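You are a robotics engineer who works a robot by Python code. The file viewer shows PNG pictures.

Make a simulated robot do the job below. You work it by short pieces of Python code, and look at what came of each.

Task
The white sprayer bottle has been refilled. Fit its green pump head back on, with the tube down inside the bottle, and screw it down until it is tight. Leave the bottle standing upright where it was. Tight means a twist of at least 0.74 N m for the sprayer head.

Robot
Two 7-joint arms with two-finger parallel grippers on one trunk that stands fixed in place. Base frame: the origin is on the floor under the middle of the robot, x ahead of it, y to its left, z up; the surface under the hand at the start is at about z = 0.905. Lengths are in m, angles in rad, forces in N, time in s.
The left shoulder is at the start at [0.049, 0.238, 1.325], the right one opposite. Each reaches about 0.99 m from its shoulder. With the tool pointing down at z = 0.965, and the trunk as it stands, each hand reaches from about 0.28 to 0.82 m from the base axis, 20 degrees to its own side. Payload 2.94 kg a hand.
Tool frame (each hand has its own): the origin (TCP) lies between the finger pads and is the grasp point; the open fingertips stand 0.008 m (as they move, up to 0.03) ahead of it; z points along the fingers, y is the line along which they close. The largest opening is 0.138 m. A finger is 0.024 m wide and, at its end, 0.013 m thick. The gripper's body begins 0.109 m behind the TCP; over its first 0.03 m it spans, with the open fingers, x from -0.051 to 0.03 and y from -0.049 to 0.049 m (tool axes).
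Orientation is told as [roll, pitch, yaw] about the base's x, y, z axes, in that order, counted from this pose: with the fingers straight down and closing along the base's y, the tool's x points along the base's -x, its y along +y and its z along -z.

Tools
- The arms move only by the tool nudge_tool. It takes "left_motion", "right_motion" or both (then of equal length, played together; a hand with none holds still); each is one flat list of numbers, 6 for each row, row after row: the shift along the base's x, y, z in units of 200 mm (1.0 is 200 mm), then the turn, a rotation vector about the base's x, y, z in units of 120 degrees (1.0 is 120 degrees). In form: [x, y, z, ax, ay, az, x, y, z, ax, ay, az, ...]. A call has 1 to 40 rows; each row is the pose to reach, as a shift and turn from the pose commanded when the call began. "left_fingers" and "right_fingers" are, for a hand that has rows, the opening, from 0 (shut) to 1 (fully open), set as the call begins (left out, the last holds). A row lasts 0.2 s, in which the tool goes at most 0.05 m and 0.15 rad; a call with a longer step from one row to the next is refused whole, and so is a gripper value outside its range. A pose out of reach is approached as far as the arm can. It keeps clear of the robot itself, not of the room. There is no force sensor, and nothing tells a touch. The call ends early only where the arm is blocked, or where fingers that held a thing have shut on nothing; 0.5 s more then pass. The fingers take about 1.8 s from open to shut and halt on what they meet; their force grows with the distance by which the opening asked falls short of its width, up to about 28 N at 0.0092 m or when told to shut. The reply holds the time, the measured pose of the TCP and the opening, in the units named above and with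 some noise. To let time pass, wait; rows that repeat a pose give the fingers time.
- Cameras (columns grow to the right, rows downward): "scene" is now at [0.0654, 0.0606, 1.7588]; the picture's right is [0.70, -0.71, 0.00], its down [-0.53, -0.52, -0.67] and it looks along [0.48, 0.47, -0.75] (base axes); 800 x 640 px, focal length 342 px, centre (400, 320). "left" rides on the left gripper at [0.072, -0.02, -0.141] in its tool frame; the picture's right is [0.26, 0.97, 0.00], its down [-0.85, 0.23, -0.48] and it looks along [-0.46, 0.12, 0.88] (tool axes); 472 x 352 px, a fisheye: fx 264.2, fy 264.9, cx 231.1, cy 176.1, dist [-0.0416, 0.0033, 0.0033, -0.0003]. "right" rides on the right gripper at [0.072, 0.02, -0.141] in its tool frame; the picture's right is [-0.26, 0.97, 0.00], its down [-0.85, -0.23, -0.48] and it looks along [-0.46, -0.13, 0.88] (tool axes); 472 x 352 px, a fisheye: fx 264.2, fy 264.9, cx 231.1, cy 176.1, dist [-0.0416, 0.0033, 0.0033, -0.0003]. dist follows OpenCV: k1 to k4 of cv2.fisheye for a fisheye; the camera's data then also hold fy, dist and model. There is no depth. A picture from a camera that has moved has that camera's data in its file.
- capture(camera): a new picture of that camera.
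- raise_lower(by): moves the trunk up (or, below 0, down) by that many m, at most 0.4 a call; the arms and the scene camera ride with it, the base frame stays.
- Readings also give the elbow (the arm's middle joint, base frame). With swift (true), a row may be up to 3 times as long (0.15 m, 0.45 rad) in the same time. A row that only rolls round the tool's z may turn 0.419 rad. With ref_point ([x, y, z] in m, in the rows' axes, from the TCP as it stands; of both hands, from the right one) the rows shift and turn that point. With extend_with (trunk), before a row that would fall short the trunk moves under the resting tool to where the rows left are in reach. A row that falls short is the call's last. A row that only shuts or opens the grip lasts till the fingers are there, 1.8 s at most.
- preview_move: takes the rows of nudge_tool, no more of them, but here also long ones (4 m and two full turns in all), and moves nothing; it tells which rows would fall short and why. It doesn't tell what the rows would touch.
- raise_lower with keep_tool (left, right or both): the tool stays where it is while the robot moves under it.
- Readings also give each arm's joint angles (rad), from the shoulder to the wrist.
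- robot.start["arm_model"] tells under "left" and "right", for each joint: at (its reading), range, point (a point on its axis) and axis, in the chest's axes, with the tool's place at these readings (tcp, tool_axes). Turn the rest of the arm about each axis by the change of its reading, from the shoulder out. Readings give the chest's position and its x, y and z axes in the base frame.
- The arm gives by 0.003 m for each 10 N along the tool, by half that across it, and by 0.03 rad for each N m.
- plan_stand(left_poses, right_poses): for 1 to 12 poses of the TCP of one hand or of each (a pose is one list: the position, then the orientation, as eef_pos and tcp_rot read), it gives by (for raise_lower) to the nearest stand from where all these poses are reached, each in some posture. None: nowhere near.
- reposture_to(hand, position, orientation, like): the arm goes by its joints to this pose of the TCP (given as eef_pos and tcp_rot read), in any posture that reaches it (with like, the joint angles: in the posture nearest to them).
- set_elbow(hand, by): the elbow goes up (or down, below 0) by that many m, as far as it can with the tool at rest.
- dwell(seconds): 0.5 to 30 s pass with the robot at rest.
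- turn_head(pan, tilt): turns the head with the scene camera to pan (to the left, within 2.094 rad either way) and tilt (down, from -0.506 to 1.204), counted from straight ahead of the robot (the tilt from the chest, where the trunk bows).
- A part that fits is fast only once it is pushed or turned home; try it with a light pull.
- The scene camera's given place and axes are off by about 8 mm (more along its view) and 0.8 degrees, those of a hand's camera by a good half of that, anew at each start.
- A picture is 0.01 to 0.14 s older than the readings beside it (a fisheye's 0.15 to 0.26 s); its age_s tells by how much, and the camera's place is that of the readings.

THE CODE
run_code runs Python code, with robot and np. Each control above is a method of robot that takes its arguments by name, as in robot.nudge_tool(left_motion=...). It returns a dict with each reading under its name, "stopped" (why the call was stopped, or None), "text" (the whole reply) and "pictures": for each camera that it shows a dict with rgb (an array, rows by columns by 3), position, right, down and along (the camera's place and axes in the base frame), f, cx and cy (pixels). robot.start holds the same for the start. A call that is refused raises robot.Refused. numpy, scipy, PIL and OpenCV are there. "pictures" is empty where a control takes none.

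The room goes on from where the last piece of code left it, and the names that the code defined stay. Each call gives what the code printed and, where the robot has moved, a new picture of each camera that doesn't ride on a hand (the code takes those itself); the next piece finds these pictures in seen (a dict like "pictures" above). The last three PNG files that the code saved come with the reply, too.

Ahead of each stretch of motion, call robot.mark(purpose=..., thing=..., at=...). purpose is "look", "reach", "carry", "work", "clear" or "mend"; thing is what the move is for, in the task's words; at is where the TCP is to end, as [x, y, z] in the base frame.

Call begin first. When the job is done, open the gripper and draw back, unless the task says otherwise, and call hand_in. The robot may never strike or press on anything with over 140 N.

Request:
begin()

```text
The code runs in /workdir/runs/start0.
time_s: 0.0
left_eef_pos: [0.1899, 0.658, 1.341]
left_tcp_rot: [0.0, -0.001, -0.001]
left_opening: 0.1379
left_joint angles: [2.262, 0.653, 1.391, 1.873, 0.819, 1.576, 0.96]
left_elbow: [0.3155, 0.3227, 1.5741]
right_eef_pos: [0.5076, 0.0466, 1.306]
right_tcp_rot: [0.0, -0.002, -0.001]
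right_opening: 0.1378
right_joint angles: [2.066, 0.62, -1.452, 1.243, -1.058, 1.689, -2.075]
right_elbow: [0.3763, -0.272, 1.5076]
trunk travel left (down, up): [-0.462, 0.272]
chest position: [0.0104, 0.0007, 1.2922]
chest axes: [[0.9995, 0.0, -0.0305], [0.0, 1.0, -0.0003], [0.0305, 0.0003, 0.9995]]
head pan, tilt: [0.777, 0.84]
at 0 s; pictures: scene
```

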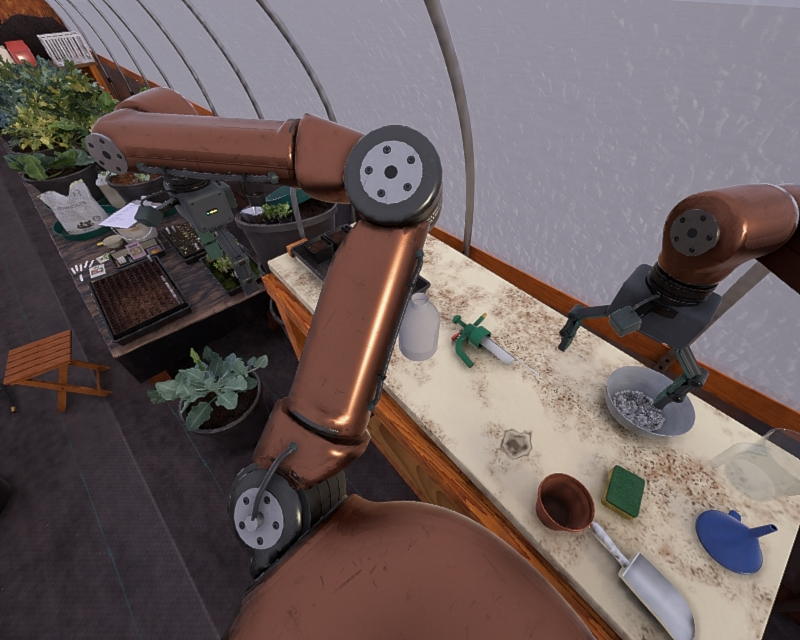

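```python
import json
from PIL import Image
def show(d,ind=0):
    for k,v in d.items():
        if isinstance(v,dict):
            print(' '*ind+k+':'); show(v,ind+2)
        elif isinstance(v,np.ndarray) and v.size>30: print(' '*ind+k,v.shape)
        else: print(' '*ind+k,v)
show(robot.start)
s=robot.capture(camera='scene')
show(s['pictures'])
im=Image.fromarray(s['pictures']['scene']['rgb'])
im.crop((380,270,580,420)).resize((1200,900),Image.LANCZOS).save('c.png')
for c in ['left','right']:
    p=robot.capture(camera=c)
    show(p['pictures'])
    Image.fromarray(p['pictures'][c]['rgb']).resize((944,704),Image.LANCZOS).save(c+'.png')
```

```text
stopped None
text time_s: 0.0
left_eef_pos: [0.1899, 0.658, 1.341]
left_tcp_rot: [0.0, -0.001, -0.001]
left_opening: 0.1379
left_joint angles: [2.262, 0.653, 1.391, 1.873, 0.819, 1.576, 0.96]
left_elbow: [0.3155, 0.3227, 1.5741]
right_eef_pos: [0.5076, 0.0466, 1.306]
right_tcp_rot: [0.0, -0.002, -0.001]
right_opening: 0.1378
right_joint angles: [2.066, 0.62, -1.452, 1.243, -1.058, 1.689, -2.075]
right_elbow: [0.3763, -0.272, 1.5076]
trunk travel left (down, up): [-0.462, 0.272]
chest position: [0.0104, 0.0007, 1.2922]
chest axes: [[0.9995, 0.0, -0.0305], [0.0, 1.0, -0.0003], [0.0305, 0.0003, 0.9995]]
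head pan, tilt: [0.777, 0.84]
time_s 0.0
left_eef_pos [0.1899, 0.658, 1.341]
left_tcp_rot [0.0, -0.001, -0.001]
left_opening 0.1379
left_joint angles [2.262, 0.653, 1.391, 1.873, 0.819, 1.576, 0.96]
left_elbow [0.3155, 0.3227, 1.5741]
right_eef_pos [0.5076, 0.0466, 1.306]
right_tcp_rot [0.0, -0.002, -0.001]
right_opening 0.1378
right_joint angles [2.066, 0.62, -1.452, 1.243, -1.058, 1.689, -2.075]
right_elbow [0.3763, -0.272, 1.5076]
trunk travel left (down, up) [-0.462, 0.272]
chest position [0.0104, 0.0007, 1.2922]
chest axes [[0.9995, 0.0, -0.0305], [0.0, 1.0, -0.0003], [0.0305, 0.0003, 0.9995]]
head pan, tilt [0.777, 0.84]
pictures:
  scene:
    position [0.0654 0.0606 1.7588]
    right [ 0.7007 -0.7135  0.    ]
    down [-0.5316 -0.5221 -0.667 ]
    along [ 0.4759  0.4673 -0.7451]
    f 341.6
    cx 400.0
    cy 320.0
    age_s 0.126
    rgb (640, 800, 3)
  right:
    position [0.4353 0.0662 1.4478]
    right [ 2.616e-01  9.652e-01 -3.000e-04]
    down [ 0.8483 -0.2297  0.4771]
    along [ 0.4604 -0.125  -0.8789]
    f 264.2
    cx 231.1
    cy 176.1
    fy 264.9
    dist [-0.0416  0.0033  0.0033 -0.0003]
    model fisheye
    age_s 0.198
    rgb (352, 472, 3)
  left:
    position [0.1176 0.6378 1.483 ]
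    right [-2.615e-01  9.652e-01  4.000e-04]
    down [0.8496 0.23   0.4746]
    along [ 0.4581  0.1244 -0.8801]
    f 264.2
    cx 231.1
    cy 176.1
    fy 264.9
    dist [-0.0416  0.0033  0.0033 -0.0003]
    model fisheye
    age_s 0.245
    rgb (352, 472, 3)
arm_model:
  left:
    at [2.26177, 0.65206, 1.3912, 1.87344, 0.81786, 1.57621, 0.95941]
    range [[-1.15192, 2.96706], [-0.40143, 2.56563], [-2.56563, 2.56563], [0.03491, 2.51327], [-2.86234, 2.86234], [-2.00713, 2.00713], [-3.00197, 3.00197]]
    point [[0.0196, 0.1745, 0.0002], [0.0365, 0.2379, 0.0344], [0.1177, 0.255, 0.1101], [0.2953, 0.3237, 0.2929], [0.2502, 0.4274, 0.3138], [0.169, 0.6574, 0.3128], [0.1707, 0.6575, 0.2578]]
    axis [[0.0001, -0.9553, -0.2958], [-0.6375, -0.228, 0.736], [-0.7232, -0.1524, -0.6736], [-0.5798, -0.3961, 0.712], [0.5738, -0.8189, 0.0116], [-0.8186, -0.5739, -0.0253], [-0.0305, -0.0006, 0.9995]]
    slides [False, False, False, False, False, False, False]
    tcp [0.1768, 0.6576, 0.0559]
    tool_axes [[-0.9995, 0.0002, -0.0305], [0.0001, 1.0, 0.0006], [0.0305, 0.0006, -0.9995]]
  right:
    at [2.06717, 0.61942, -1.45211, 1.24285, -1.05732, 1.68948, -2.07467]
    range [[-1.15192, 2.96706], [-0.40143, 2.56563], [-2.56563, 2.56563], [0.03491, 2.51327], [-2.86234, 2.86234], [-2.00713, 2.00713], [-3.00197, 3.00197]]
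    point [[0.0196, -0.1753, 0.0001], [0.0388, -0.2397, 0.0309], [0.1326, -0.2585, 0.0898], [0.3583, -0.2712, 0.2262], [0.4336, -0.19, 0.2572], [0.4879, 0.046, 0.287], [0.4896, 0.0461, 0.232]]
    axis [[-0.0001, -0.9554, 0.2952], [0.4764, -0.2596, -0.84], [0.8347, -0.1666, 0.5249], [-0.5058, 0.1452, 0.8504], [0.4751, 0.8697, 0.1341], [-0.8756, 0.4823, -0.0255], [0.03, 0.0015, -0.9996]]
    slides [False, False, False, False, False, False, False]
    tcp [0.4956, 0.0464, 0.0301]
    tool_axes [[-0.9996, -0.0006, -0.03], [-0.0006, 1.0, 0.0015], [0.03, 0.0015, -0.9996]]
scene:
  position [0.0654 0.0606 1.7588]
  right [ 0.7007 -0.7135  0.    ]
  down [-0.5316 -0.5221 -0.667 ]
  along [ 0.4759  0.4673 -0.7451]
  f 341.6
  cx 400.0
  cy 320.0
  age_s 0.126
  rgb (640, 800, 3)
left:
  position [0.1176 0.6378 1.483 ]
  right [-2.615e-01  9.652e-01  4.000e-04]
  down [0.8496 0.23   0.4746]
  along [ 0.4581  0.1244 -0.8801]
  f 264.2
  cx 231.1
  cy 176.1
  fy 264.9
  dist [-0.0416  0.0033  0.0033 -0.0003]
  model fisheye
  age_s 0.245
  rgb (352, 472, 3)
right:
  position [0.4353 0.0662 1.4478]
  right [ 2.616e-01  9.652e-01 -3.000e-04]
  down [ 0.8483 -0.2297  0.4771]
  along [ 0.4604 -0.125  -0.8789]
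  f 264.2
  cx 231.1
  cy 176.1
  fy 264.9
  dist [-0.0416  0.0033  0.0033 -0.0003]
  model fisheye
  age_s 0.198
  rgb (352, 472, 3)
at 0 s; pictures: c.png, left.png, right.png
```

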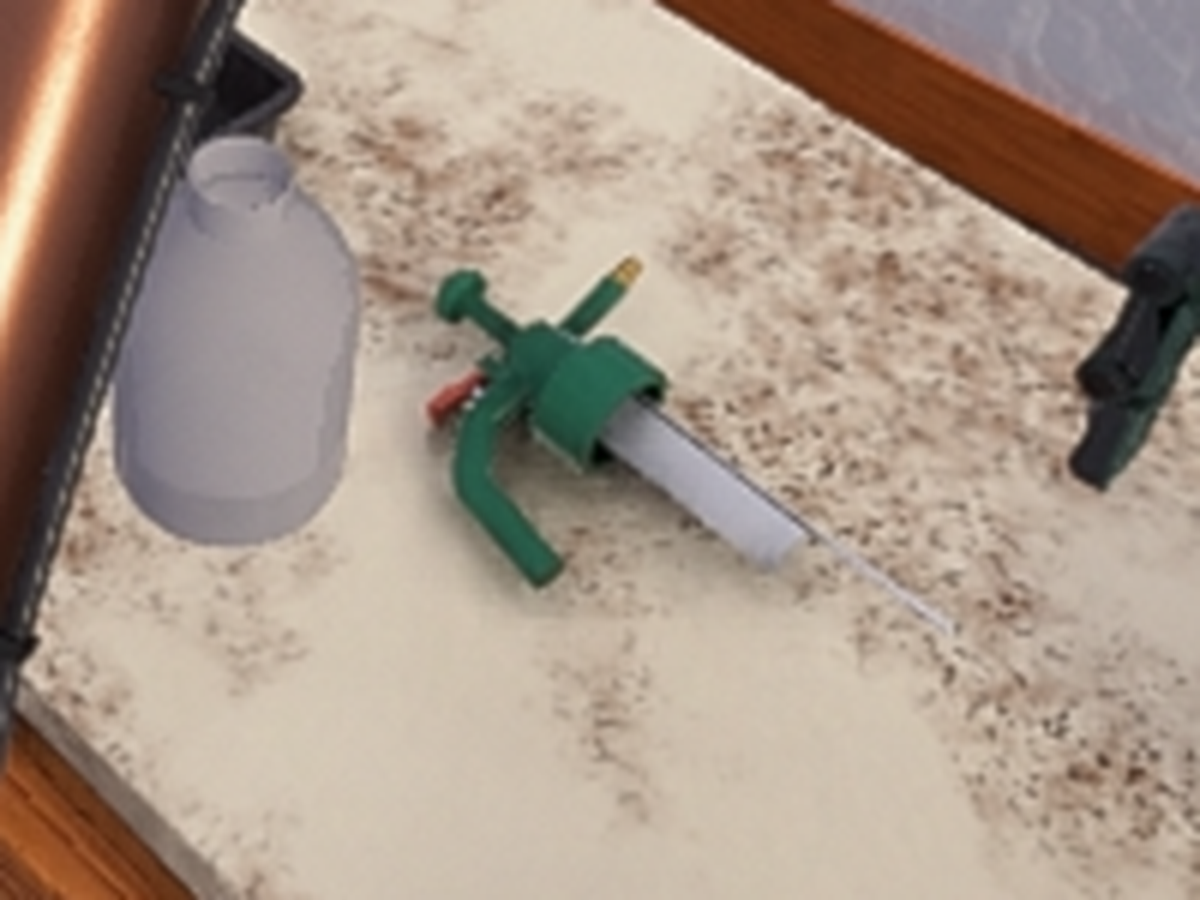

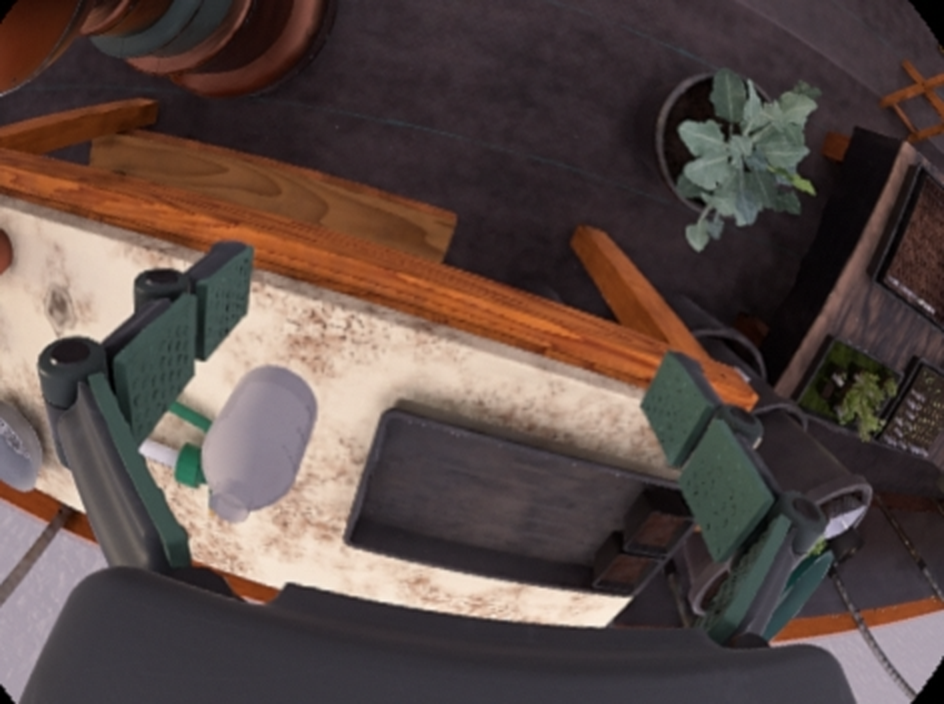

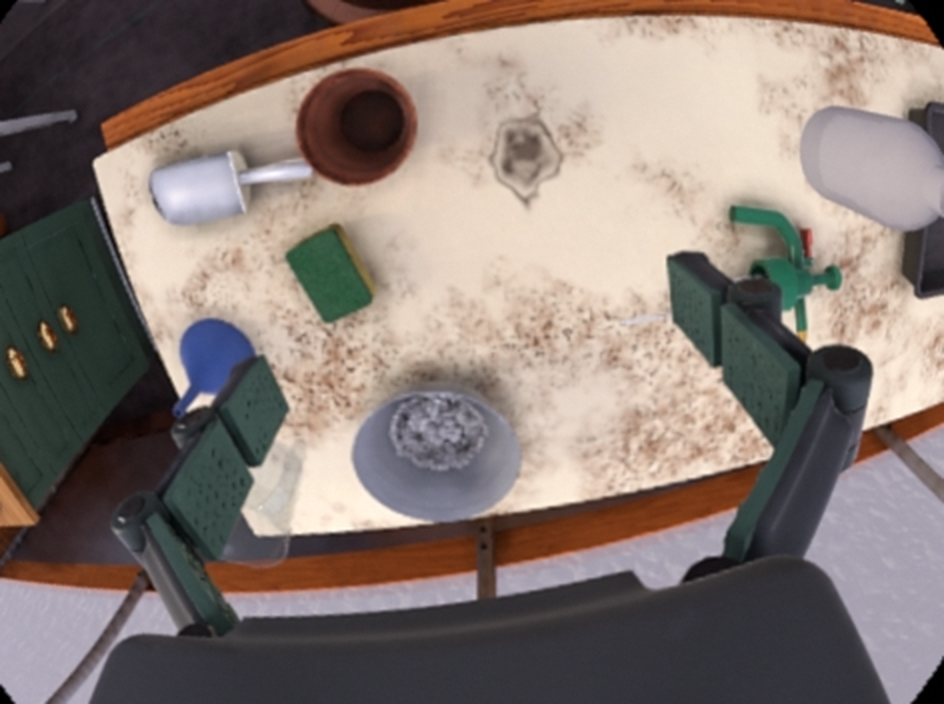

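```python
import cv2
from PIL import ImageDraw
from scipy.spatial.transform import Rotation as R
from scipy.optimize import least_squares
np.set_printoptions(precision=4,suppress=True,linewidth=150)
def cap(c,n=4):
    ps=[robot.capture(camera=c)['pictures'][c] for i in range(n)]
    p=dict(ps[-1]); p['rgb']=np.mean([q['rgb'].astype(float) for q in ps],0).round().astype(np.uint8)
    for k in ['position','right','down','along']: p[k]=np.mean([q[k] for q in ps],0)
    return p
def axes(p): return np.array([p['right'],p['down'],p['along']])
def ray(p,u,v):
    x=(u-p['cx'])/p['f']; y=(v-p['cy'])/p.get('fy',p['f'])
    if p.get('model')=='fisheye':
        td=np.hypot(x,y); k=p['dist']; t=td
        for i in range(20): t=td/(1+k[0]*t**2+k[1]*t**4+k[2]*t**6+k[3]*t**8)
        d=np.array([x/td*np.sin(t),y/td*np.sin(t),np.cos(t)])
    else: d=np.array([x,y,1.])
    d=axes(p).T@d
    return d/np.linalg.norm(d)
def proj(p,X):
    X=np.asarray(X,float); q=(X-p['position'])@axes(p).T
    if p.get('model')=='fisheye':
        r=np.hypot(q[...,0],q[...,1]); t=np.arctan2(r,q[...,2]); k=p['dist']
        td=t*(1+k[0]*t**2+k[1]*t**4+k[2]*t**6+k[3]*t**8)
        return np.stack([p['cx']+p['f']*td*q[...,0]/r,p['cy']+p['fy']*td*q[...,1]/r],-1)
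    return np.stack([p['cx']+p['f']*q[...,0]/q[...,2],p['cy']+p['f']*q[...,1]/q[...,2]],-1)
def onz(p,u,v,z):
    d=ray(p,u,v); return p['position']+d*(z-p['position'][2])/d[2]
def tri(*obs):
    A=np.zeros((3,3));b=np.zeros(3)
    for p,u,v in obs:
        d=ray(p,u,v);M=np.eye(3)-np.outer(d,d);A+=M;b+=M@p['position']
    X=np.linalg.solve(A,b)
    return X,[np.round(proj(p,X)-[u,v],1) for p,u,v in obs]
def zoom(p,box,name,s=None,pts=None,lines=None,step=10,gamma=1):
    x0,y0,x1,y1=box
    s=s or int(1200/max(x1-x0,y1-y0))
    rgb=p['rgb']
    if gamma!=1: rgb=(255*(rgb/255.)**gamma).astype(np.uint8)
    im=Image.fromarray(rgb).crop(box).resize(((x1-x0)*s,(y1-y0)*s),Image.BICUBIC)
    d=ImageDraw.Draw(im)
    T=lambda u,v:((u-x0+.5)*s,(v-y0+.5)*s)
    for u in range((x0+step-1)//step*step,x1,step):
        a=T(u,0)[0]; d.line([a,0,a,8],fill='yellow'); d.text((a+2,8),str(u),fill='red')
        for v in range((y0+step-1)//step*step,y1,step):
            a,b=T(u,v); d.ellipse([a-1,b-1,a+1,b+1],fill='blue')
    for v in range((y0+step-1)//step*step,y1,step):
        a=T(0,v)[1]; d.line([0,a,8,a],fill='yellow'); d.text((10,a-5),str(v),fill='red')
    if pts is not None:
        for X in pts:
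            a,b=T(*proj(p,X)); d.ellipse([a-3,b-3,a+3,b+3],outline='red')
    if lines is not None:
        for L in lines:
            d.line([T(*q) for q in proj(p,np.array(L))],fill='red',width=1)
    im.save(name)
S0=cap('scene',6);L0=cap('left',6);R0=cap('right',6)
zoom(S0,(390,280,550,390),'a.png')
zoom(R0,(300,40,472,180),'b.png')
zoom(L0,(60,170,180,270),'c.png')
```

```text
at 0 s; pictures: a.png, b.png, c.png
```

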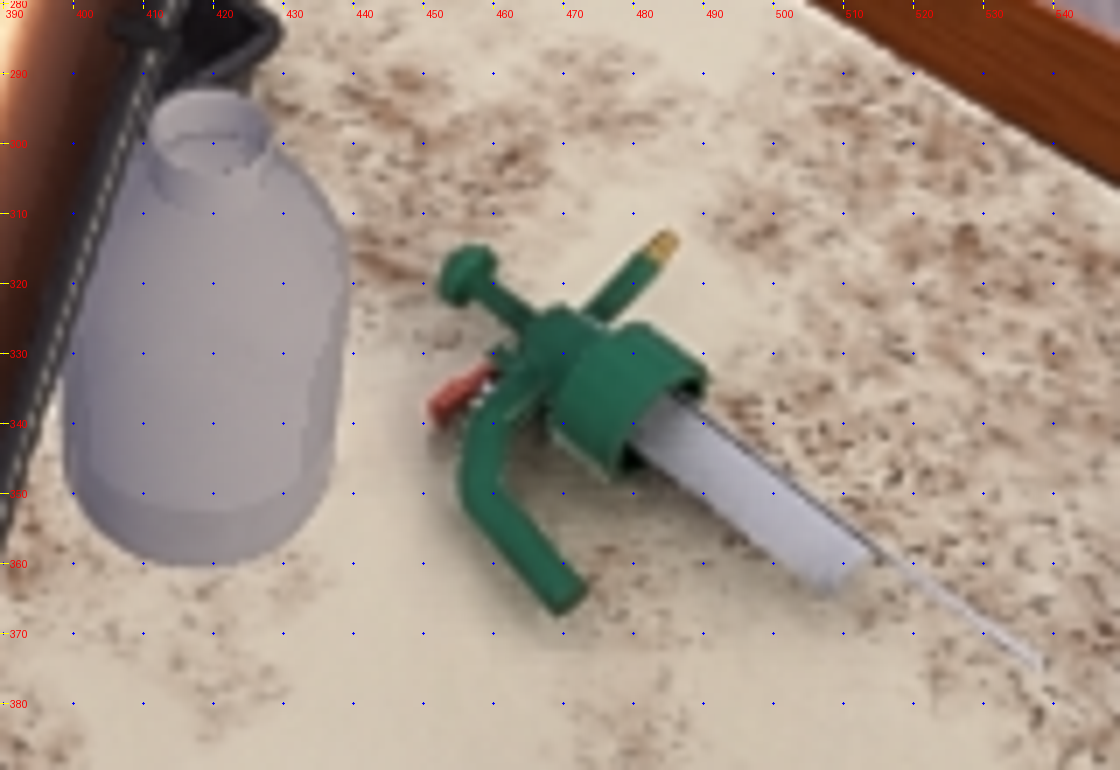

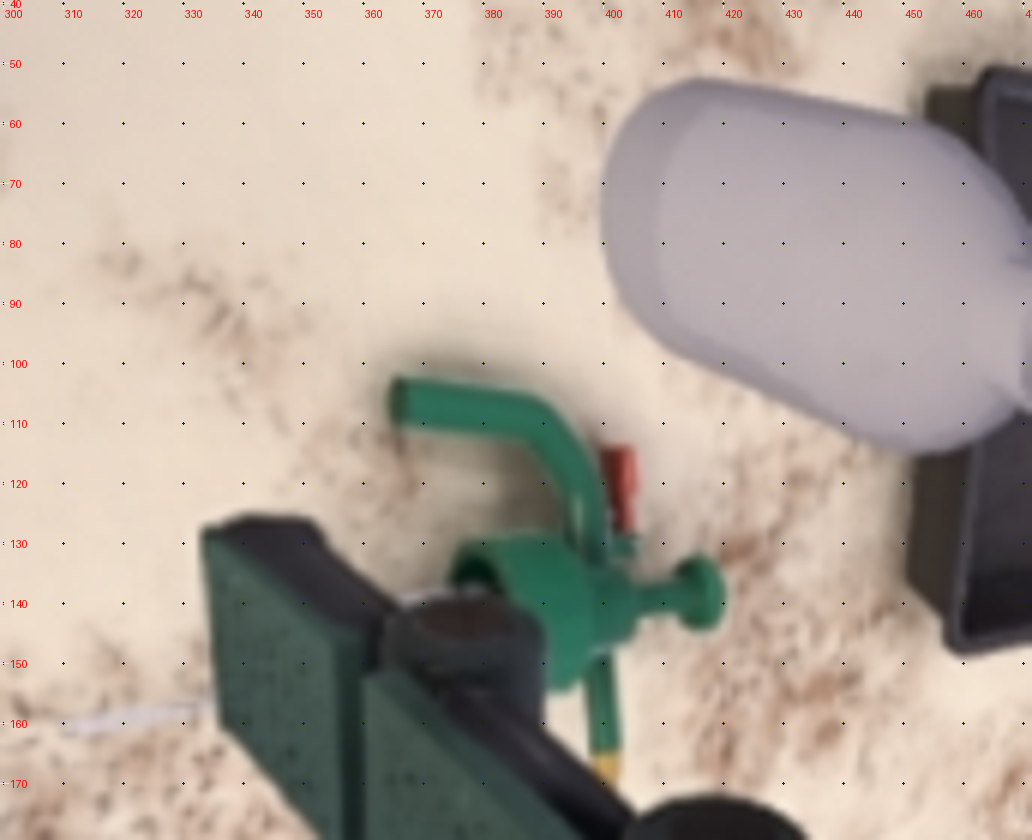

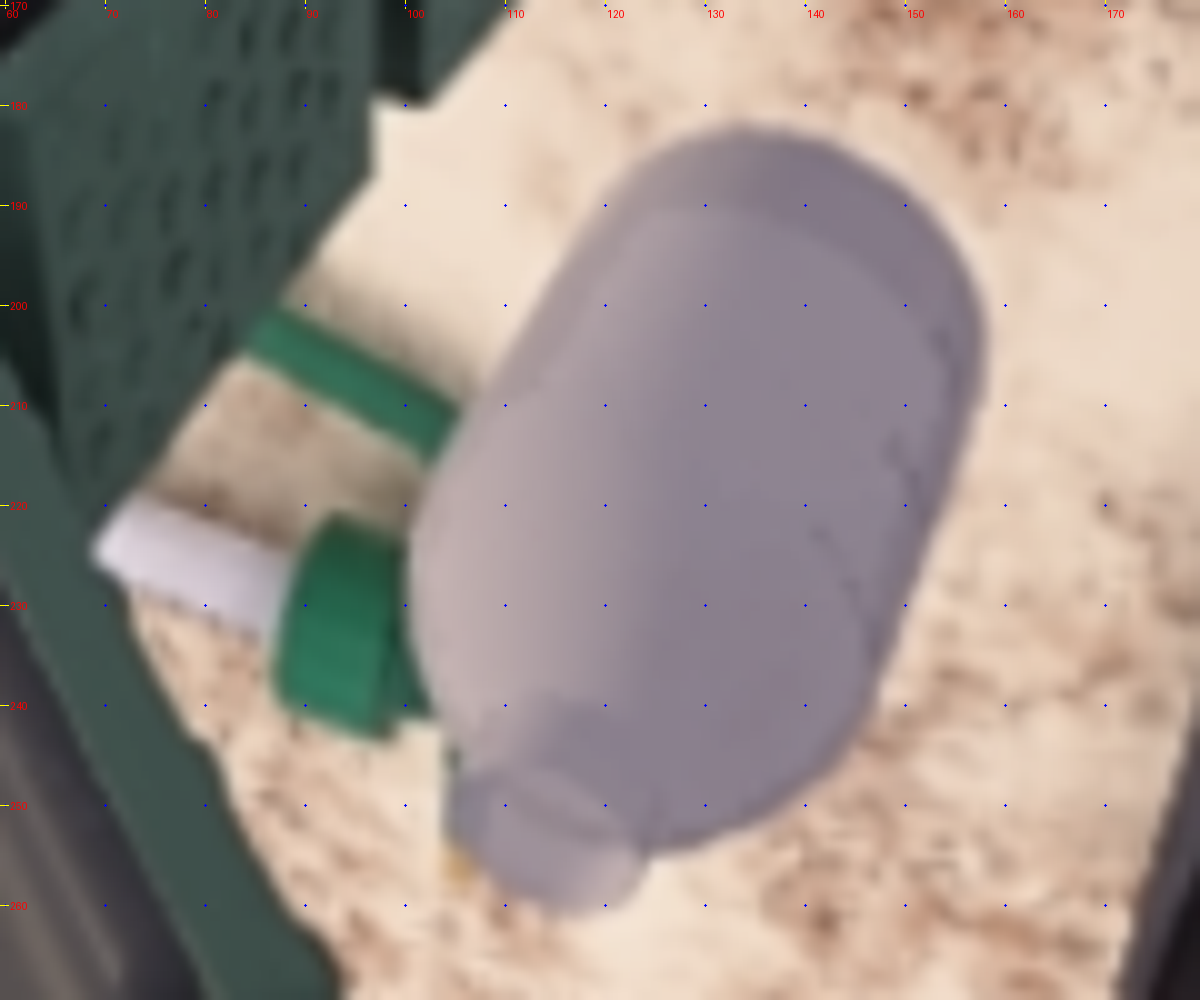

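```python
print('mouth',tri((S0,419.6,298.4),(L0,114.5,253.5)))
print('knob',tri((S0,456.3,318.7),(R0,416.3,138.2)))
print('handle end',tri((S0,470.7,365.3),(R0,365.5,106)))
print('tube end',tri((S0,537.5,374.3),(R0,310,160.5)))
print('nozzle brass',tri((S0,483,316),(R0,400.2,165),(L0,105.5,254)))
print('red end',tri((S0,451.6,338.5),(R0,402.5,114)))
print('elbow',tri((S0,458,349),(R0,388.5,109)))
for n,q in dict(bottomfront=(417.5,360.3),l=(398.6,345),r=(437,345)).items(): print(n,onz(S0,*q,0.905))
print(onz(R0,399.6,75,.905),onz(L0,140,182.5,.905))
print('tray',tri((R0,458.5,148.5),(S0,430,284),(L0,173,270)))
print('tray',tri((R0,464,51),(L0,193,205)))
```

```text
mouth (array([0.5793, 0.4906, 1.0988]), [array([-0.2,  0.7]), array([0. , 0.8])])
knob (array([0.6924, 0.4326, 0.9799]), [array([ 0.1, -1.3]), array([-1.2, -1.2])])
handle end (array([0.6061, 0.3094, 0.9464]), [array([-0.4, -1.8]), array([-2.2, -1.1])])
tube end (array([0.6802, 0.1549, 0.987 ]), [array([-1.3, -2.3]), array([-3.3, -0.8])])
nozzle brass (array([0.7744, 0.3982, 0.9521]), [array([-3.3, -0.7]), array([-3. ,  0.9]), array([-0.9,  1.1])])
red end (array([0.6356, 0.4033, 0.9594]), [array([-0. , -1.5]), array([-1.5, -1.2])])
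elbow (array([0.6201, 0.3666, 0.955 ]), [array([-0.1, -1.3]), array([-1.5, -1. ])])
bottomfront [0.5308 0.4432 0.905 ]
l [0.5323 0.5252 0.905 ]
r [0.617  0.4389 0.905 ]
[0.562  0.4443 0.905 ] [0.4998 0.4924 0.905 ]
tray (array([0.7722, 0.6231, 0.9508]), [array([-3.6, -0.8]), array([-3.3, -1.1]), array([-1.4,  2.6])])
tray (array([0.4978, 0.6453, 0.9578]), [array([-1.2, -1.6]), array([0.3, 2.1])])
at 0 s; pictures: none, as the robot has not moved
```

```python
def ortho(p,z=0.905,x0=0.3,x1=1.0,y0=-0.45,y1=0.95,res=0.0015):
    xs=np.arange(x1,x0,-res);ys=np.arange(y1,y0,-res)
    Y,X=np.meshgrid(ys,xs); P=np.stack([X,Y,np.full_like(X,z)],-1)
    uv=proj(p,P).astype(np.float32)
    return cv2.remap(p['rgb'],uv[...,0],uv[...,1],cv2.INTER_CUBIC),P
os_=[ortho(p)[0] for p in (S0,R0,L0)]
Image.fromarray(np.vstack(os_)).save('a.png')
```

```text
at 0 s; pictures: a.png
```

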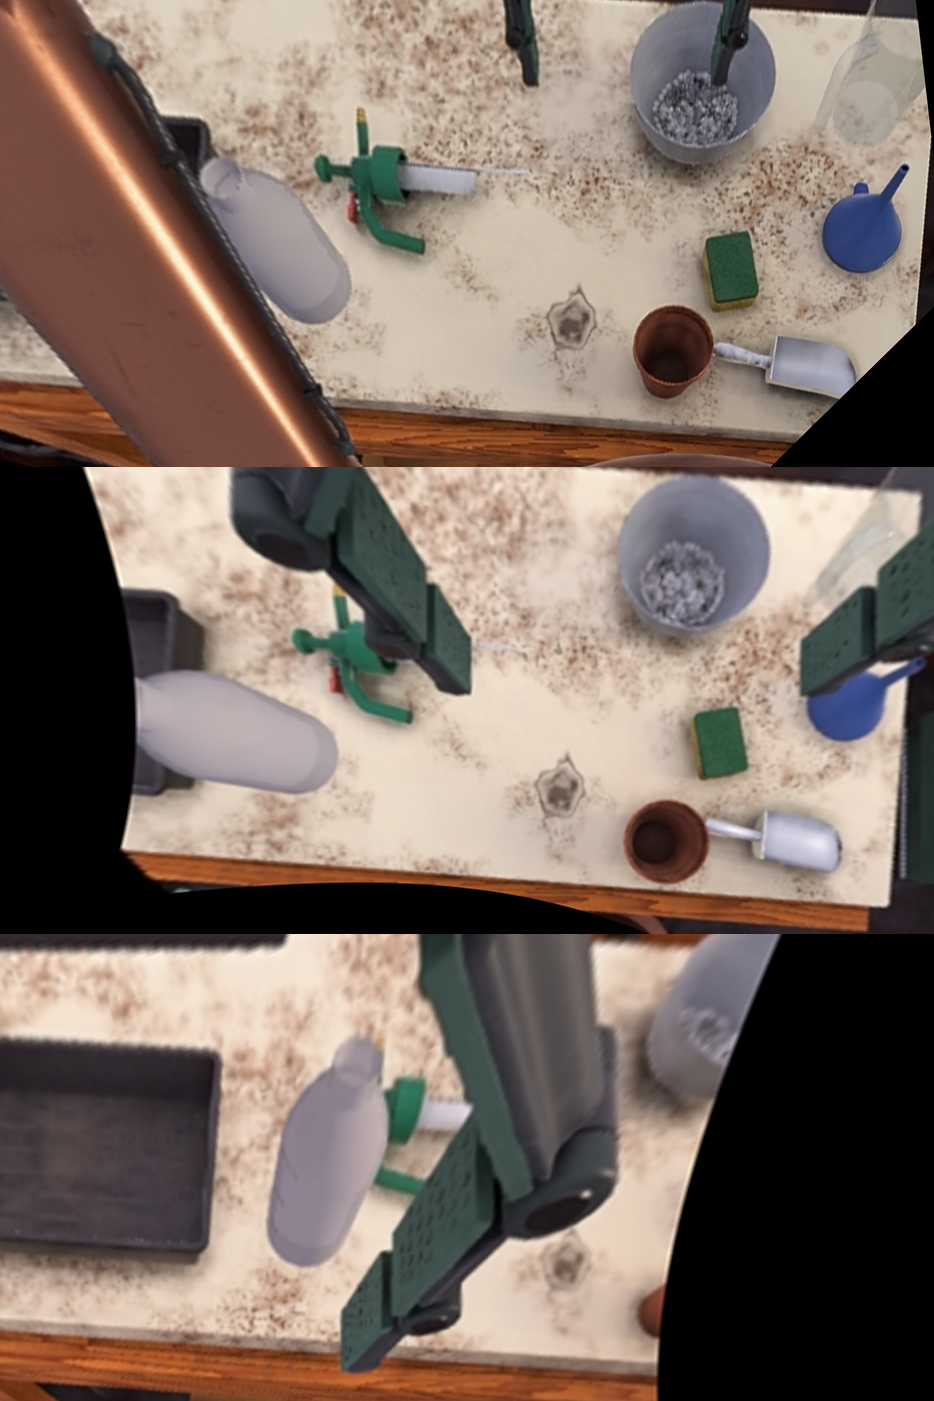

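```python
def tabmask(img):
    f=img.astype(float)
    m=(f[...,0]>120)&(f[...,0]>f[...,2]+8)&(f[...,2]>0.5*f[...,0])&(f[...,0]>=f[...,1])
    return m
def matches(pa,pb,z=0.905,res=0.0015,hw=14,sr=20,thr=0.8,stepp=14,**kw):
    A,P=ortho(pa,z,res=res,**kw);B,_=ortho(pb,z,res=res,**kw)
    def prep(I):
        g=I[...,1:].astype(np.float32).mean(-1); g=cv2.GaussianBlur(g,(0,0),1.2); return g-cv2.GaussianBlur(g,(0,0),8)
    ga,gb=prep(A),prep(B);ma,mb=tabmask(A),tabmask(B);out=[]
    for i in range(hw+sr,A.shape[0]-hw-sr-1,stepp):
        for j in range(hw+sr,A.shape[1]-hw-sr-1,stepp):
            if ma[i-hw-3:i+hw+4,j-hw-3:j+hw+4].mean()<0.97: continue
            t=ga[i-hw:i+hw+1,j-hw:j+hw+1]
            if t.std()<2.5: continue
            c=cv2.matchTemplate(gb[i-hw-sr:i+hw+sr+1,j-hw-sr:j+hw+sr+1],t,cv2.TM_CCOEFF_NORMED)
            a,b=np.unravel_index(c.argmax(),c.shape)
            if c[a,b]<thr or a in(0,2*sr) or b in (0,2*sr): continue
            ii,jj=i+a-sr,j+b-sr
            if mb[max(ii-hw-3,0):ii+hw+4,max(jj-hw-3,0):jj+hw+4].mean()<0.97: continue
            da=0.5*(c[a-1,b]-c[a+1,b])/(c[a-1,b]-2*c[a,b]+c[a+1,b]);db=0.5*(c[a,b-1]-c[a,b+1])/(c[a,b-1]-2*c[a,b]+c[a,b+1])
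            Xa=P[i,j];Xb=Xa-np.array([(a-sr+da)*res,(b-sr+db)*res,0])
            out.append((proj(pa,Xa),proj(pb,Xb),Xa,Xb))
    return out
mSR=matches(S0,R0);mSL=matches(S0,L0);mRL=matches(R0,L0)
for m in (mSR,mSL,mRL):
    print(len(m)); 
    for q in m[::max(1,len(m)//10)]: print(q[2][:2],(q[3]-q[2])[:2]*1000)
zoom(S0,(545,290,725,420),'a.png')
zoom(S0,(190,210,290,310),'b.png')
```

```text
346
[0.949 0.752] [ 4.8204 27.9583]
[0.928 0.038] [-2.8171 20.6881]
[0.865 0.668] [ 2.6556 26.0423]
[0.823 0.164] [-1.7496 19.5567]
[0.781 0.101] [-2.1303 19.0409]
[0.697 0.122] [-2.1295 18.4505]
[0.655 0.017] [-2.1869 18.7226]
[ 0.592 -0.256] [-2.0528 22.4944]
[0.529 0.395] [-1.1148 17.4828]
[0.466 0.458] [-0.6107 18.4011]
[0.403 0.08 ] [ 0.023  16.5591]
141
[0.949 0.752] [-16.5597  22.2901]
[0.949 0.395] [-15.5761  18.342 ]
[0.928 0.479] [-15.9424  18.8539]
[0.907 0.584] [-16.7528  19.8333]
[0.886 0.647] [-15.3709  20.3231]
[0.886 0.353] [-15.1094  17.164 ]
[0.844 0.521] [-15.3199  18.375 ]
[0.781 0.542] [-15.4635  17.9426]
[0.508 0.143] [-11.7008   9.3959]
[0.424 0.206] [-12.1157   8.439 ]
[0.403 0.017] [-16.147   -1.5116]
117
[0.949 0.752] [-20.8977  -6.5148]
[0.928 0.647] [-19.0161  -5.8286]
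[0.844 0.71 ] [ 14.5096 -19.5515]
[0.781 0.563] [-15.8557  -4.6092]
[ 0.697 -0.046] [-7.6601 -8.3962]
[0.508 0.185] [-10.7022  -6.9745]
[0.487 0.185] [-10.7249  -6.6773]
[0.466 0.563] [-13.2315  -4.4094]
[0.466 0.038] [-10.6     -8.4841]
[0.445 0.479] [-12.6287  -3.8491]
[0.424 0.08 ] [-9.6774 -9.4302]
at 0 s; pictures: a.png, b.png
```

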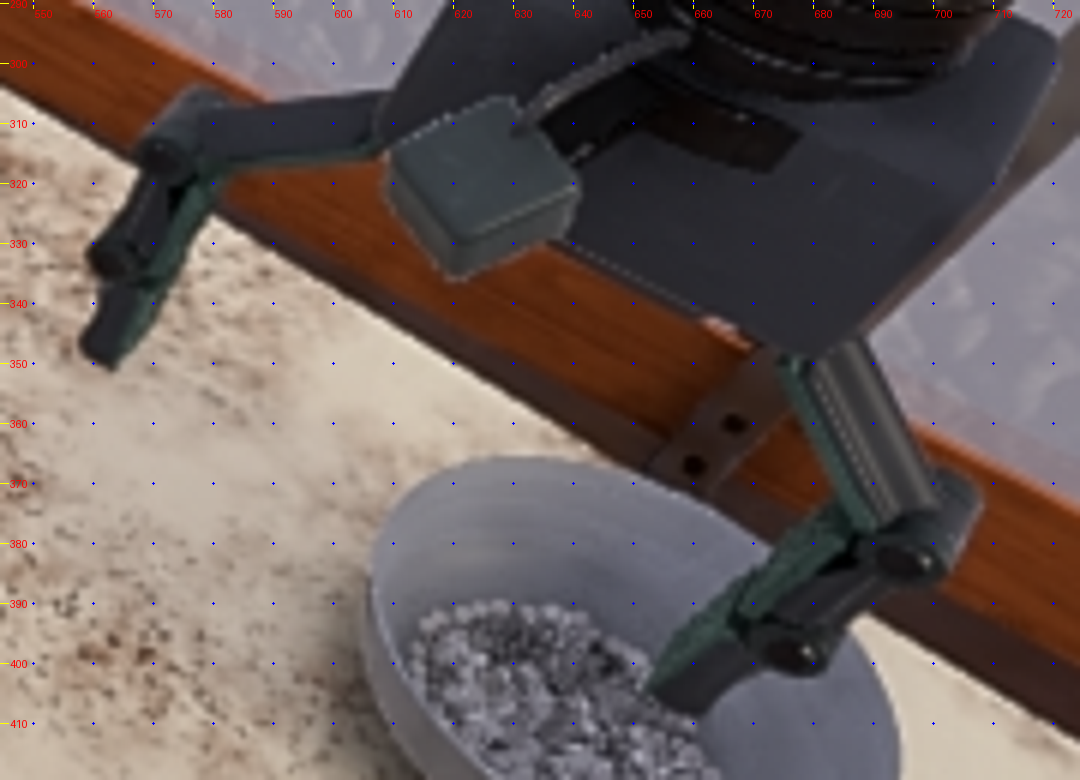

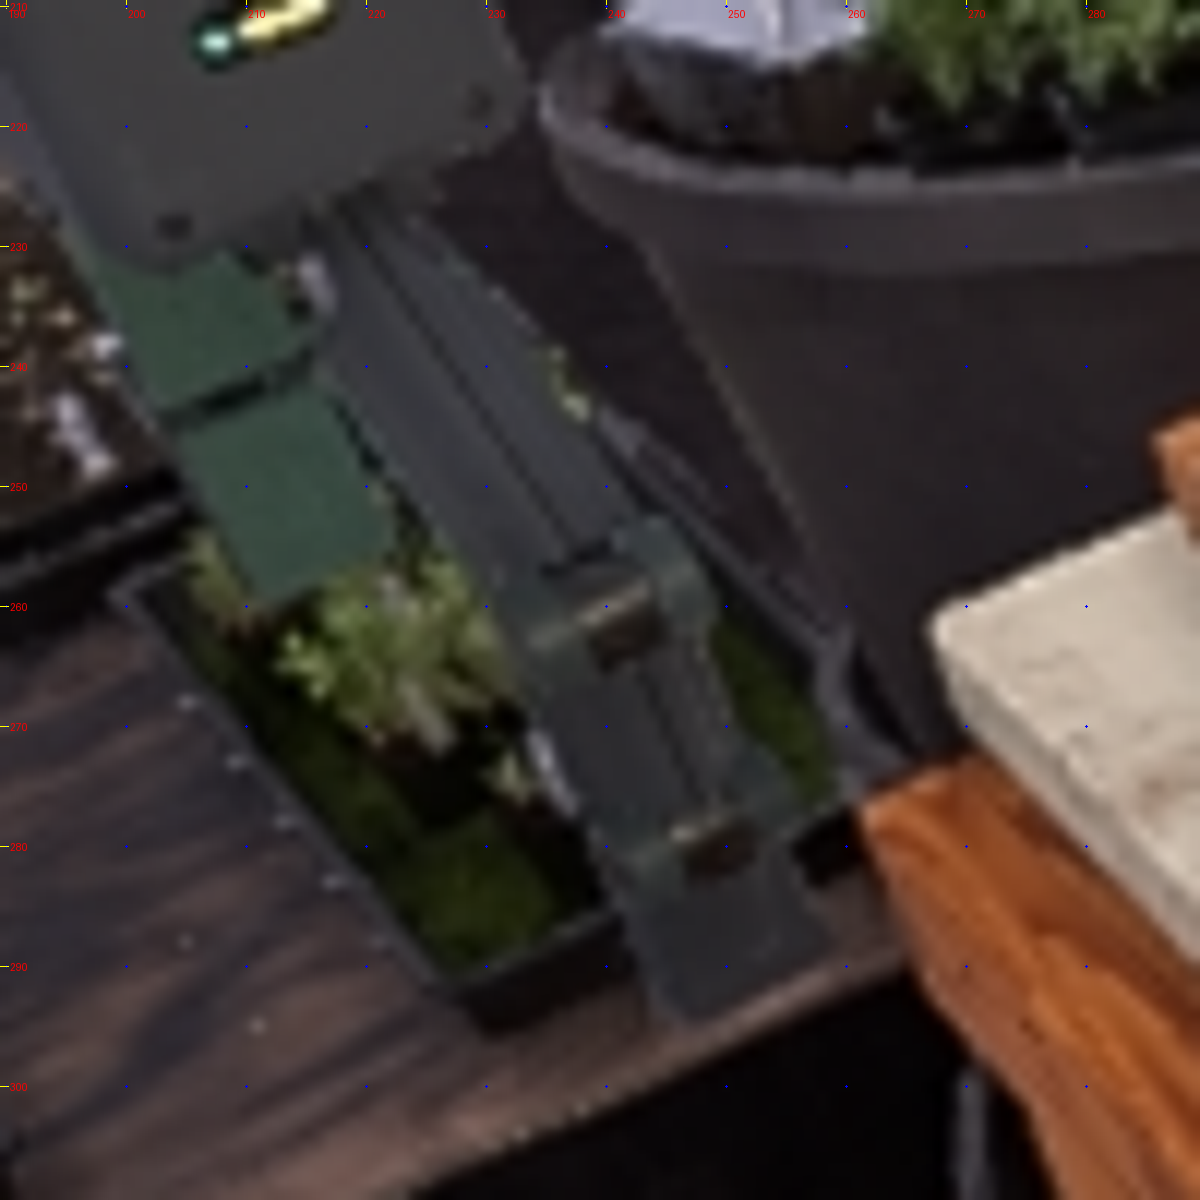

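```python
R_DOWN=np.diag([-1.,1,-1])
def rotm(rpy): return R.from_euler('xyz',rpy).as_matrix()@R_DOWN
def rpy(M): return R.from_matrix(M@R_DOWN.T).as_euler('xyz')
def pose(d,h): return np.array(d[h+'_eef_pos']),rotm(d[h+'_tcp_rot'])
st=robot.start
def tips(d,h,zt=0.008):
    p,M=pose(d,h);o=d[h+'_opening']/2
    return [p+M@np.array([sx*0.012,sy*o,zt]) for sy in(-1,1) for sx in (-1,1)]
for h,P in (('left',L0),('right',R0)):
    print(h,proj(P,tips(st,h)),proj(S0,tips(st,h)))
zoom(R0,(90,110,390,240),'a.png',pts=tips(st,'right'),gamma=.7)
zoom(L0,(70,110,370,240),'b.png',pts=tips(st,'left'),gamma=.7)
print(robot.capture(camera='left')['text'])
```

```text
left [[126.8039 159.723 ]
 [130.4274 125.9529]
 [319.6212 205.269 ]
 [333.5106 176.9889]] [[247.186  285.0172]
 [235.0588 291.4292]
 [212.989  252.777 ]
 [201.4374 258.0444]]
right [[143.1585 204.4113]
 [129.3214 176.0301]
 [336.2191 159.1683]
 [332.7148 125.3753]] [[647.5716 391.6393]
 [641.8103 401.8091]
 [562.9607 341.706 ]
 [556.1693 349.7434]]
taken
at 0 s; pictures: a.png, b.png
```

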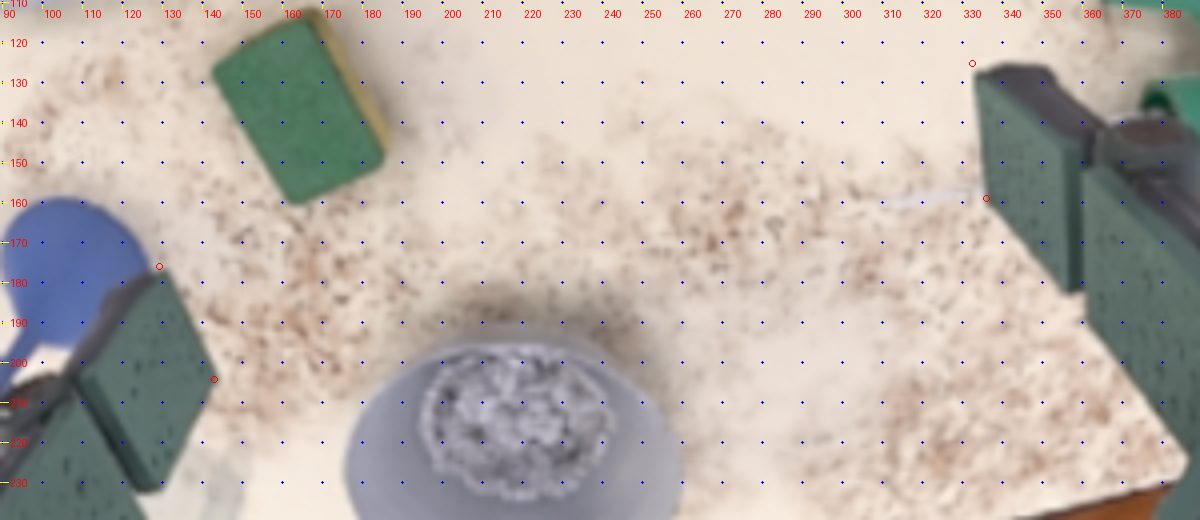

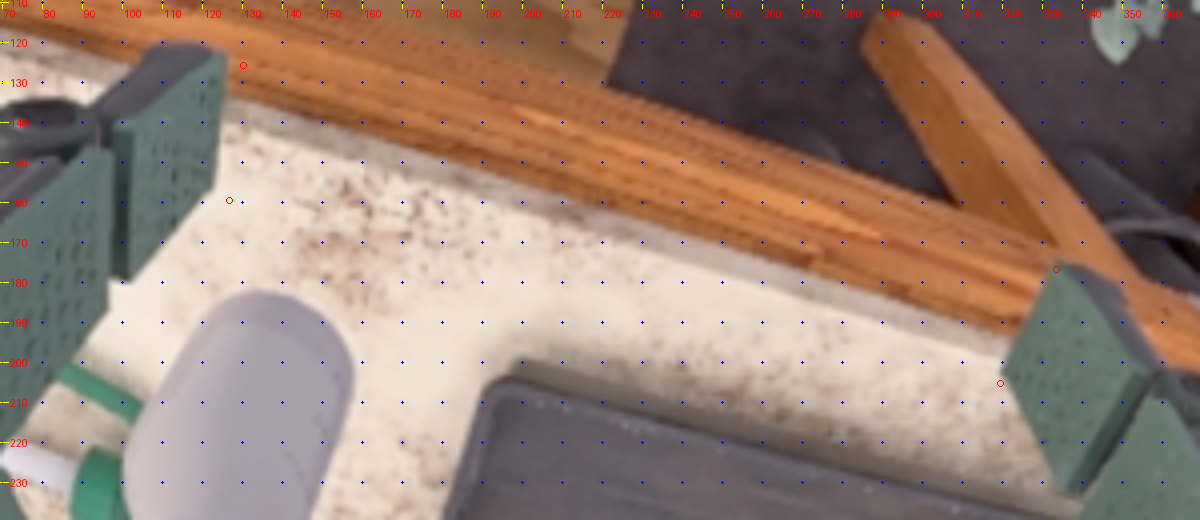

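```python
CI={'scene':0,'left':1,'right':2}
S0['cam']='scene';L0['cam']='left';R0['cam']='right'
def corr(p,x=None):
    x=XC if x is None else x
    e=x[6*CI[p['cam']]:][:6];A=axes(p);q=dict(p)
    U,_,Vt=np.linalg.svd(A);A=U@Vt
    q['position']=p['position']+A.T@e[:3]
    B=(A.T@R.from_rotvec(e[3:]).as_matrix()).T
    q['right'],q['down'],q['along']=B
    return q
def rays(p,uv):
    uv=np.asarray(uv,float);x=(uv[:,0]-p['cx'])/p['f']; y=(uv[:,1]-p['cy'])/p.get('fy',p['f'])
    if p.get('model')=='fisheye':
        td=np.hypot(x,y); k=p['dist']; t=td
        for i in range(8): t=td/(1+k[0]*t**2+k[1]*t**4+k[2]*t**6+k[3]*t**8)
        d=np.stack([x/td*np.sin(t),y/td*np.sin(t),np.cos(t)],1)
    else: d=np.stack([x,y,np.ones_like(x)],1)
    d=d@axes(p);return d/np.linalg.norm(d,axis=1)[:,None]
anch=[(R0,st,'right',[(143.3,204.5),(130.8,177.2),(335.8,160),(333,127.6)]),
      (L0,st,'left',[(123,156.5),(126,123.3),(319.8,202),(333.8,175)]),
      (S0,st,'left',[(258.5,287.5),(245.5,294.5),(222.3,254.5),(211.5,260)]),
      (S0,st,'right',[(657,394),(652,404),(569.5,343),(563.5,351)])]
plane=[(S0,R0,mSR),(S0,L0,mSL),(R0,L0,mRL)]
plane=[(a,b,np.array([q[0] for q in m]),np.array([q[1] for q in m])) for a,b,m in plane]
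free=[]
def resid(x,parts=False):
    out=[]
    sig=np.r_[[.005,.005,.008],[.009]*3,[.003,.003,.004],[.005]*3,[.003,.003,.004],[.005]*3]
    out.append(x[:18]/sig); zt=0.905+x[18]; out.append([x[18]/.003,x[19]/.001,x[20]/.001,x[21]/.001])
    for p,d,h,uv in anch:
        P,M=pose(d,h);o=d[h+'_opening']/2+x[21]
        T=[P+M@np.array([sx*(0.012+x[19]),sy*o,0.008+x[20]]) for sy in(-1,1) for sx in (-1,1)]
        out.append(((proj(corr(p,x),T)-uv)/0.8).ravel())
    for a,b,ua,ub in plane:
        a=corr(a,x);b=corr(b,x);d=rays(a,ua);X=a['position']+d*((zt-a['position'][2])/d[:,2])[:,None]
        out.append(((proj(b,X)-ub)/1.0).ravel())
    for obs in free:
        o=[(corr(p,x),u,v) for p,u,v in obs];X,_=tri(*o)
        out.append(np.ravel([proj(p,X)-[u,v] for p,u,v in o])/0.7)
    return out if parts else np.concatenate(out)
def fit():
    global XC
    r=least_squares(resid,np.zeros(22),loss='cauchy',f_scale=2,x_scale=.003);XC=r.x
    print(XC[:18].reshape(3,6),XC[18:]);print([round(float(np.median(np.abs(o))),2) for o in resid(XC,True)])
    print(np.sqrt(np.diag(np.linalg.inv(r.jac.T@r.jac))))
fit()
S,L,Rr=corr(S0),corr(L0),corr(R0)
print('mouth',tri((S,419.6,298.4),(L,114.5,253.5)))
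print('knob',tri((S,456.3,318.7),(Rr,416.3,138.2)))
print('handle end',tri((S,470.7,365.3),(Rr,365.5,106)))
print('tube end',tri((S,537.5,374.3),(Rr,310,160.5)))
print('nozzle brass',tri((S,483,316),(Rr,400.2,165),(L,105.5,254)))
print('red end',tri((S,451.6,338.5),(Rr,402.5,114)))
print('elbow',tri((S,458,349),(Rr,388.5,109)))
print('tray',tri((Rr,458.5,148.5),(S,430,284),(L,173,270)))
print('tray',tri((Rr,464,51),(L,193,205)))
```

```text
[[-0.0024  0.0023 -0.0036  0.0082 -0.0169 -0.0021]
 [ 0.0001  0.0006  0.001  -0.0076  0.0066  0.0004]
 [-0.0001  0.0001 -0.0046  0.0044 -0.002  -0.0072]] [-0.0013 -0.0003  0.      0.0013]
[0.46, 0.36, 0.42, 0.38, 0.48, 0.42, 0.06, 0.06, 0.08]
[0.0017 0.0013 0.0011 0.0015 0.002  0.001  0.0004 0.0006 0.0013 0.0015 0.0015 0.0011 0.0004 0.0006 0.0013 0.0019 0.0013 0.0013 0.0018 0.0002 0.0009
 0.0004]
mouth (array([0.5631, 0.5004, 1.1137]), [array([-0.,  0.]), array([0., 0.])])
knob (array([0.7124, 0.4694, 0.9398]), [array([-0. ,  0.1]), array([0.1, 0.1])])
handle end (array([0.6159, 0.3326, 0.913 ]), [array([0.1, 0.3]), array([0.4, 0.2])])
tube end (array([0.7025, 0.1713, 0.9448]), [array([0.2, 0.2]), array([0.3, 0. ])])
nozzle brass (array([0.769 , 0.4086, 0.9546]), [array([-0.2,  0.2]), array([0.4, 0.7]), array([-0.1, -0.4])])
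red end (array([0.6483, 0.4342, 0.9237]), [array([0. , 0.2]), array([0.2, 0.2])])
elbow (array([0.6311, 0.394 , 0.9208]), [array([0.1, 0.6]), array([0.6, 0.4])])
tray (array([0.7646, 0.6327, 0.9554]), [array([-0.7, -0.7]), array([-0.2, -0. ]), array([-0. ,  0.9])])
tray (array([0.4944, 0.6487, 0.9605]), [array([0.2, 0.2]), array([-0. , -0.3])])
at 0 s; pictures: none, as the robot has not moved
```

```python
def circ(c,ax,r,n=40):
    ax=np.array(ax,float);ax/=np.linalg.norm(ax);a=np.cross(ax,[0.3,0.2,1] if abs(ax[2])<.9 else [1,0,0]);a/=np.linalg.norm(a);b=np.cross(ax,a)
    t=np.linspace(0,2*np.pi,n);return np.array(c)+r*(np.outer(np.cos(t),a)+np.outer(np.sin(t),b))
def linedist(p,u,v,c,ax):
    d=ray(p,u,v);n=np.cross(d,ax);n/=np.linalg.norm(n);dist=(p['position']-c)@n
    t=np.linalg.lstsq(np.c_[d,-np.array(ax)],c-p['position'],rcond=None)[0]
    return dist,t[1]
B=np.array([0.5631,0.5004,0.904]);Z=np.array([0,0,1.])
for p,pts in ((S,[(398.6,345),(437.3,343),(439.3,320),(410.8,298),(428.5,299),(434,306)]),(L,[(110,203.5),(116,194),(102,219),(156.5,211),(152,225),(147.5,239),(104.5,251),(124.3,255.5)]),(Rr,[(425,53.7),(440,57),(452,60),(415,100),(430,106.5),(445,113.3)])):
    print([np.round(linedist(p,u,v,B,Z),4) for u,v in pts])
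prof=[(0,.055),(0.14,.055),(0.185,.024),(0.21,.024)]
Ls=[circ(B+Z*h,Z,r) for h,r in prof]
knob=np.array([0.7124,0.4694,0.9398]);cyl_end=onz(S,510.5,361.5,0.938);print(cyl_end)
ax=(knob-cyl_end);ax/=np.linalg.norm(ax);print(ax)
for u,v in [(481,325.7),(490.3,332.5),(468.5,340),(477.5,348.3),(470,323),(480,345),(506,364),(514,359),(458.5,314.5),(453.5,322.5),(537.5,374.3),(520,361.5),(490,338.5),(483,316),(475,323.5),(470.7,365.3),(458,349),(451.6,338.5)]: print((u,v),np.round(linedist(S,u,v,knob,ax),4))
for u,v in [(378,129.5),(392,128.5),(393,155),(404,145.5),(416,131.5),(417,144.5),(420.3,138.5),(409,137),(409,141.8),(400,160)]: print('R',(u,v),np.round(linedist(Rr,u,v,knob,ax),4))
for u,v in [(92.5,220.5),(88,240),(97.5,243.5),(100,241),(75,219.5),(88,225),(73,228),(85,232.5)]: print('L',(u,v),np.round(linedist(L,u,v,knob,ax),4))
zoom(S,(390,280,550,390),'a.png',lines=Ls)
zoom(Rr,(300,40,472,180),'b.png',lines=Ls)
zoom(L,(60,170,180,270),'c.png',lines=Ls)
```

```text
[array([-0.0598,  0.0078]), array([0.0607, 0.0272]), array([0.0591, 0.1323]), array([-0.0239,  0.2108]), array([0.0241, 0.2097]), array([0.0405, 0.1853])]
[array([0.0644, 0.0798]), array([0.0642, 0.0354]), array([0.0615, 0.1408]), array([-0.0563,  0.0152]), array([-0.0578,  0.0752]), array([-0.0589,  0.1285]), array([0.0223, 0.2175]), array([-0.0218,  0.2027])]
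[array([-0.0618,  0.0362]), array([-0.0609,  0.0924]), array([-0.0601,  0.1331]), array([0.0594, 0.0209]), array([0.0586, 0.0825]), array([0.0576, 0.1373])]
[0.6925 0.2514 0.938 ]
[0.0911 0.9958 0.0082]
(481, 325.7) [ 0.0306 -0.0803]
(490.3, 332.5) [ 0.0313 -0.1171]
(468.5, 340) [-0.0284 -0.0783]
(477.5, 348.3) [-0.0308 -0.1178]
(470, 323) [ 0.0163 -0.0461]
(480, 345) [-0.0181 -0.117 ]
(506, 364) [-0.0138 -0.2138]
(514, 359) [ 0.0119 -0.222 ]
(458.5, 314.5) [0.0153 0.0033]
(453.5, 322.5) [-0.015  -0.0007]
(537.5, 374.3) [ 0.0185 -0.2978]
(520, 361.5) [ 0.0168 -0.2394]
(490, 338.5) [ 0.0163 -0.1282]
(483, 316) [ 0.0582 -0.0661]
(475, 323.5) [ 0.0247 -0.0602]
(470.7, 365.3) [-0.084  -0.1373]
(458, 349) [-0.0712 -0.0719]
(451.6, 338.5) [-0.0588 -0.0321]
R (378, 129.5) [-0.0312 -0.1178]
R (392, 128.5) [-0.0301 -0.076 ]
R (393, 155) [ 0.0328 -0.0843]
R (404, 145.5) [ 0.0139 -0.0452]
R (416, 131.5) [-0.0169  0.0017]
R (417, 144.5) [ 0.0156 -0.001 ]
R (420.3, 138.5) [0.0017 0.0138]
R (409, 137) [-0.0053 -0.0248]
R (409, 141.8) [ 0.0065 -0.027 ]
R (400, 160) [ 0.0471 -0.0657]
L (92.5, 220.5) [-0.0323 -0.1193]
L (88, 240) [ 0.0305 -0.1145]
L (97.5, 243.5) [ 0.0296 -0.0812]
L (100, 241) [ 0.0193 -0.0758]
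L (75, 219.5) [-0.0142 -0.1782]
L (88, 225) [-0.0138 -0.1295]
L (73, 228) [ 0.0136 -0.1759]
L (85, 232.5) [ 0.012  -0.1317]
at 0 s; pictures: a.png, b.png, c.png
```

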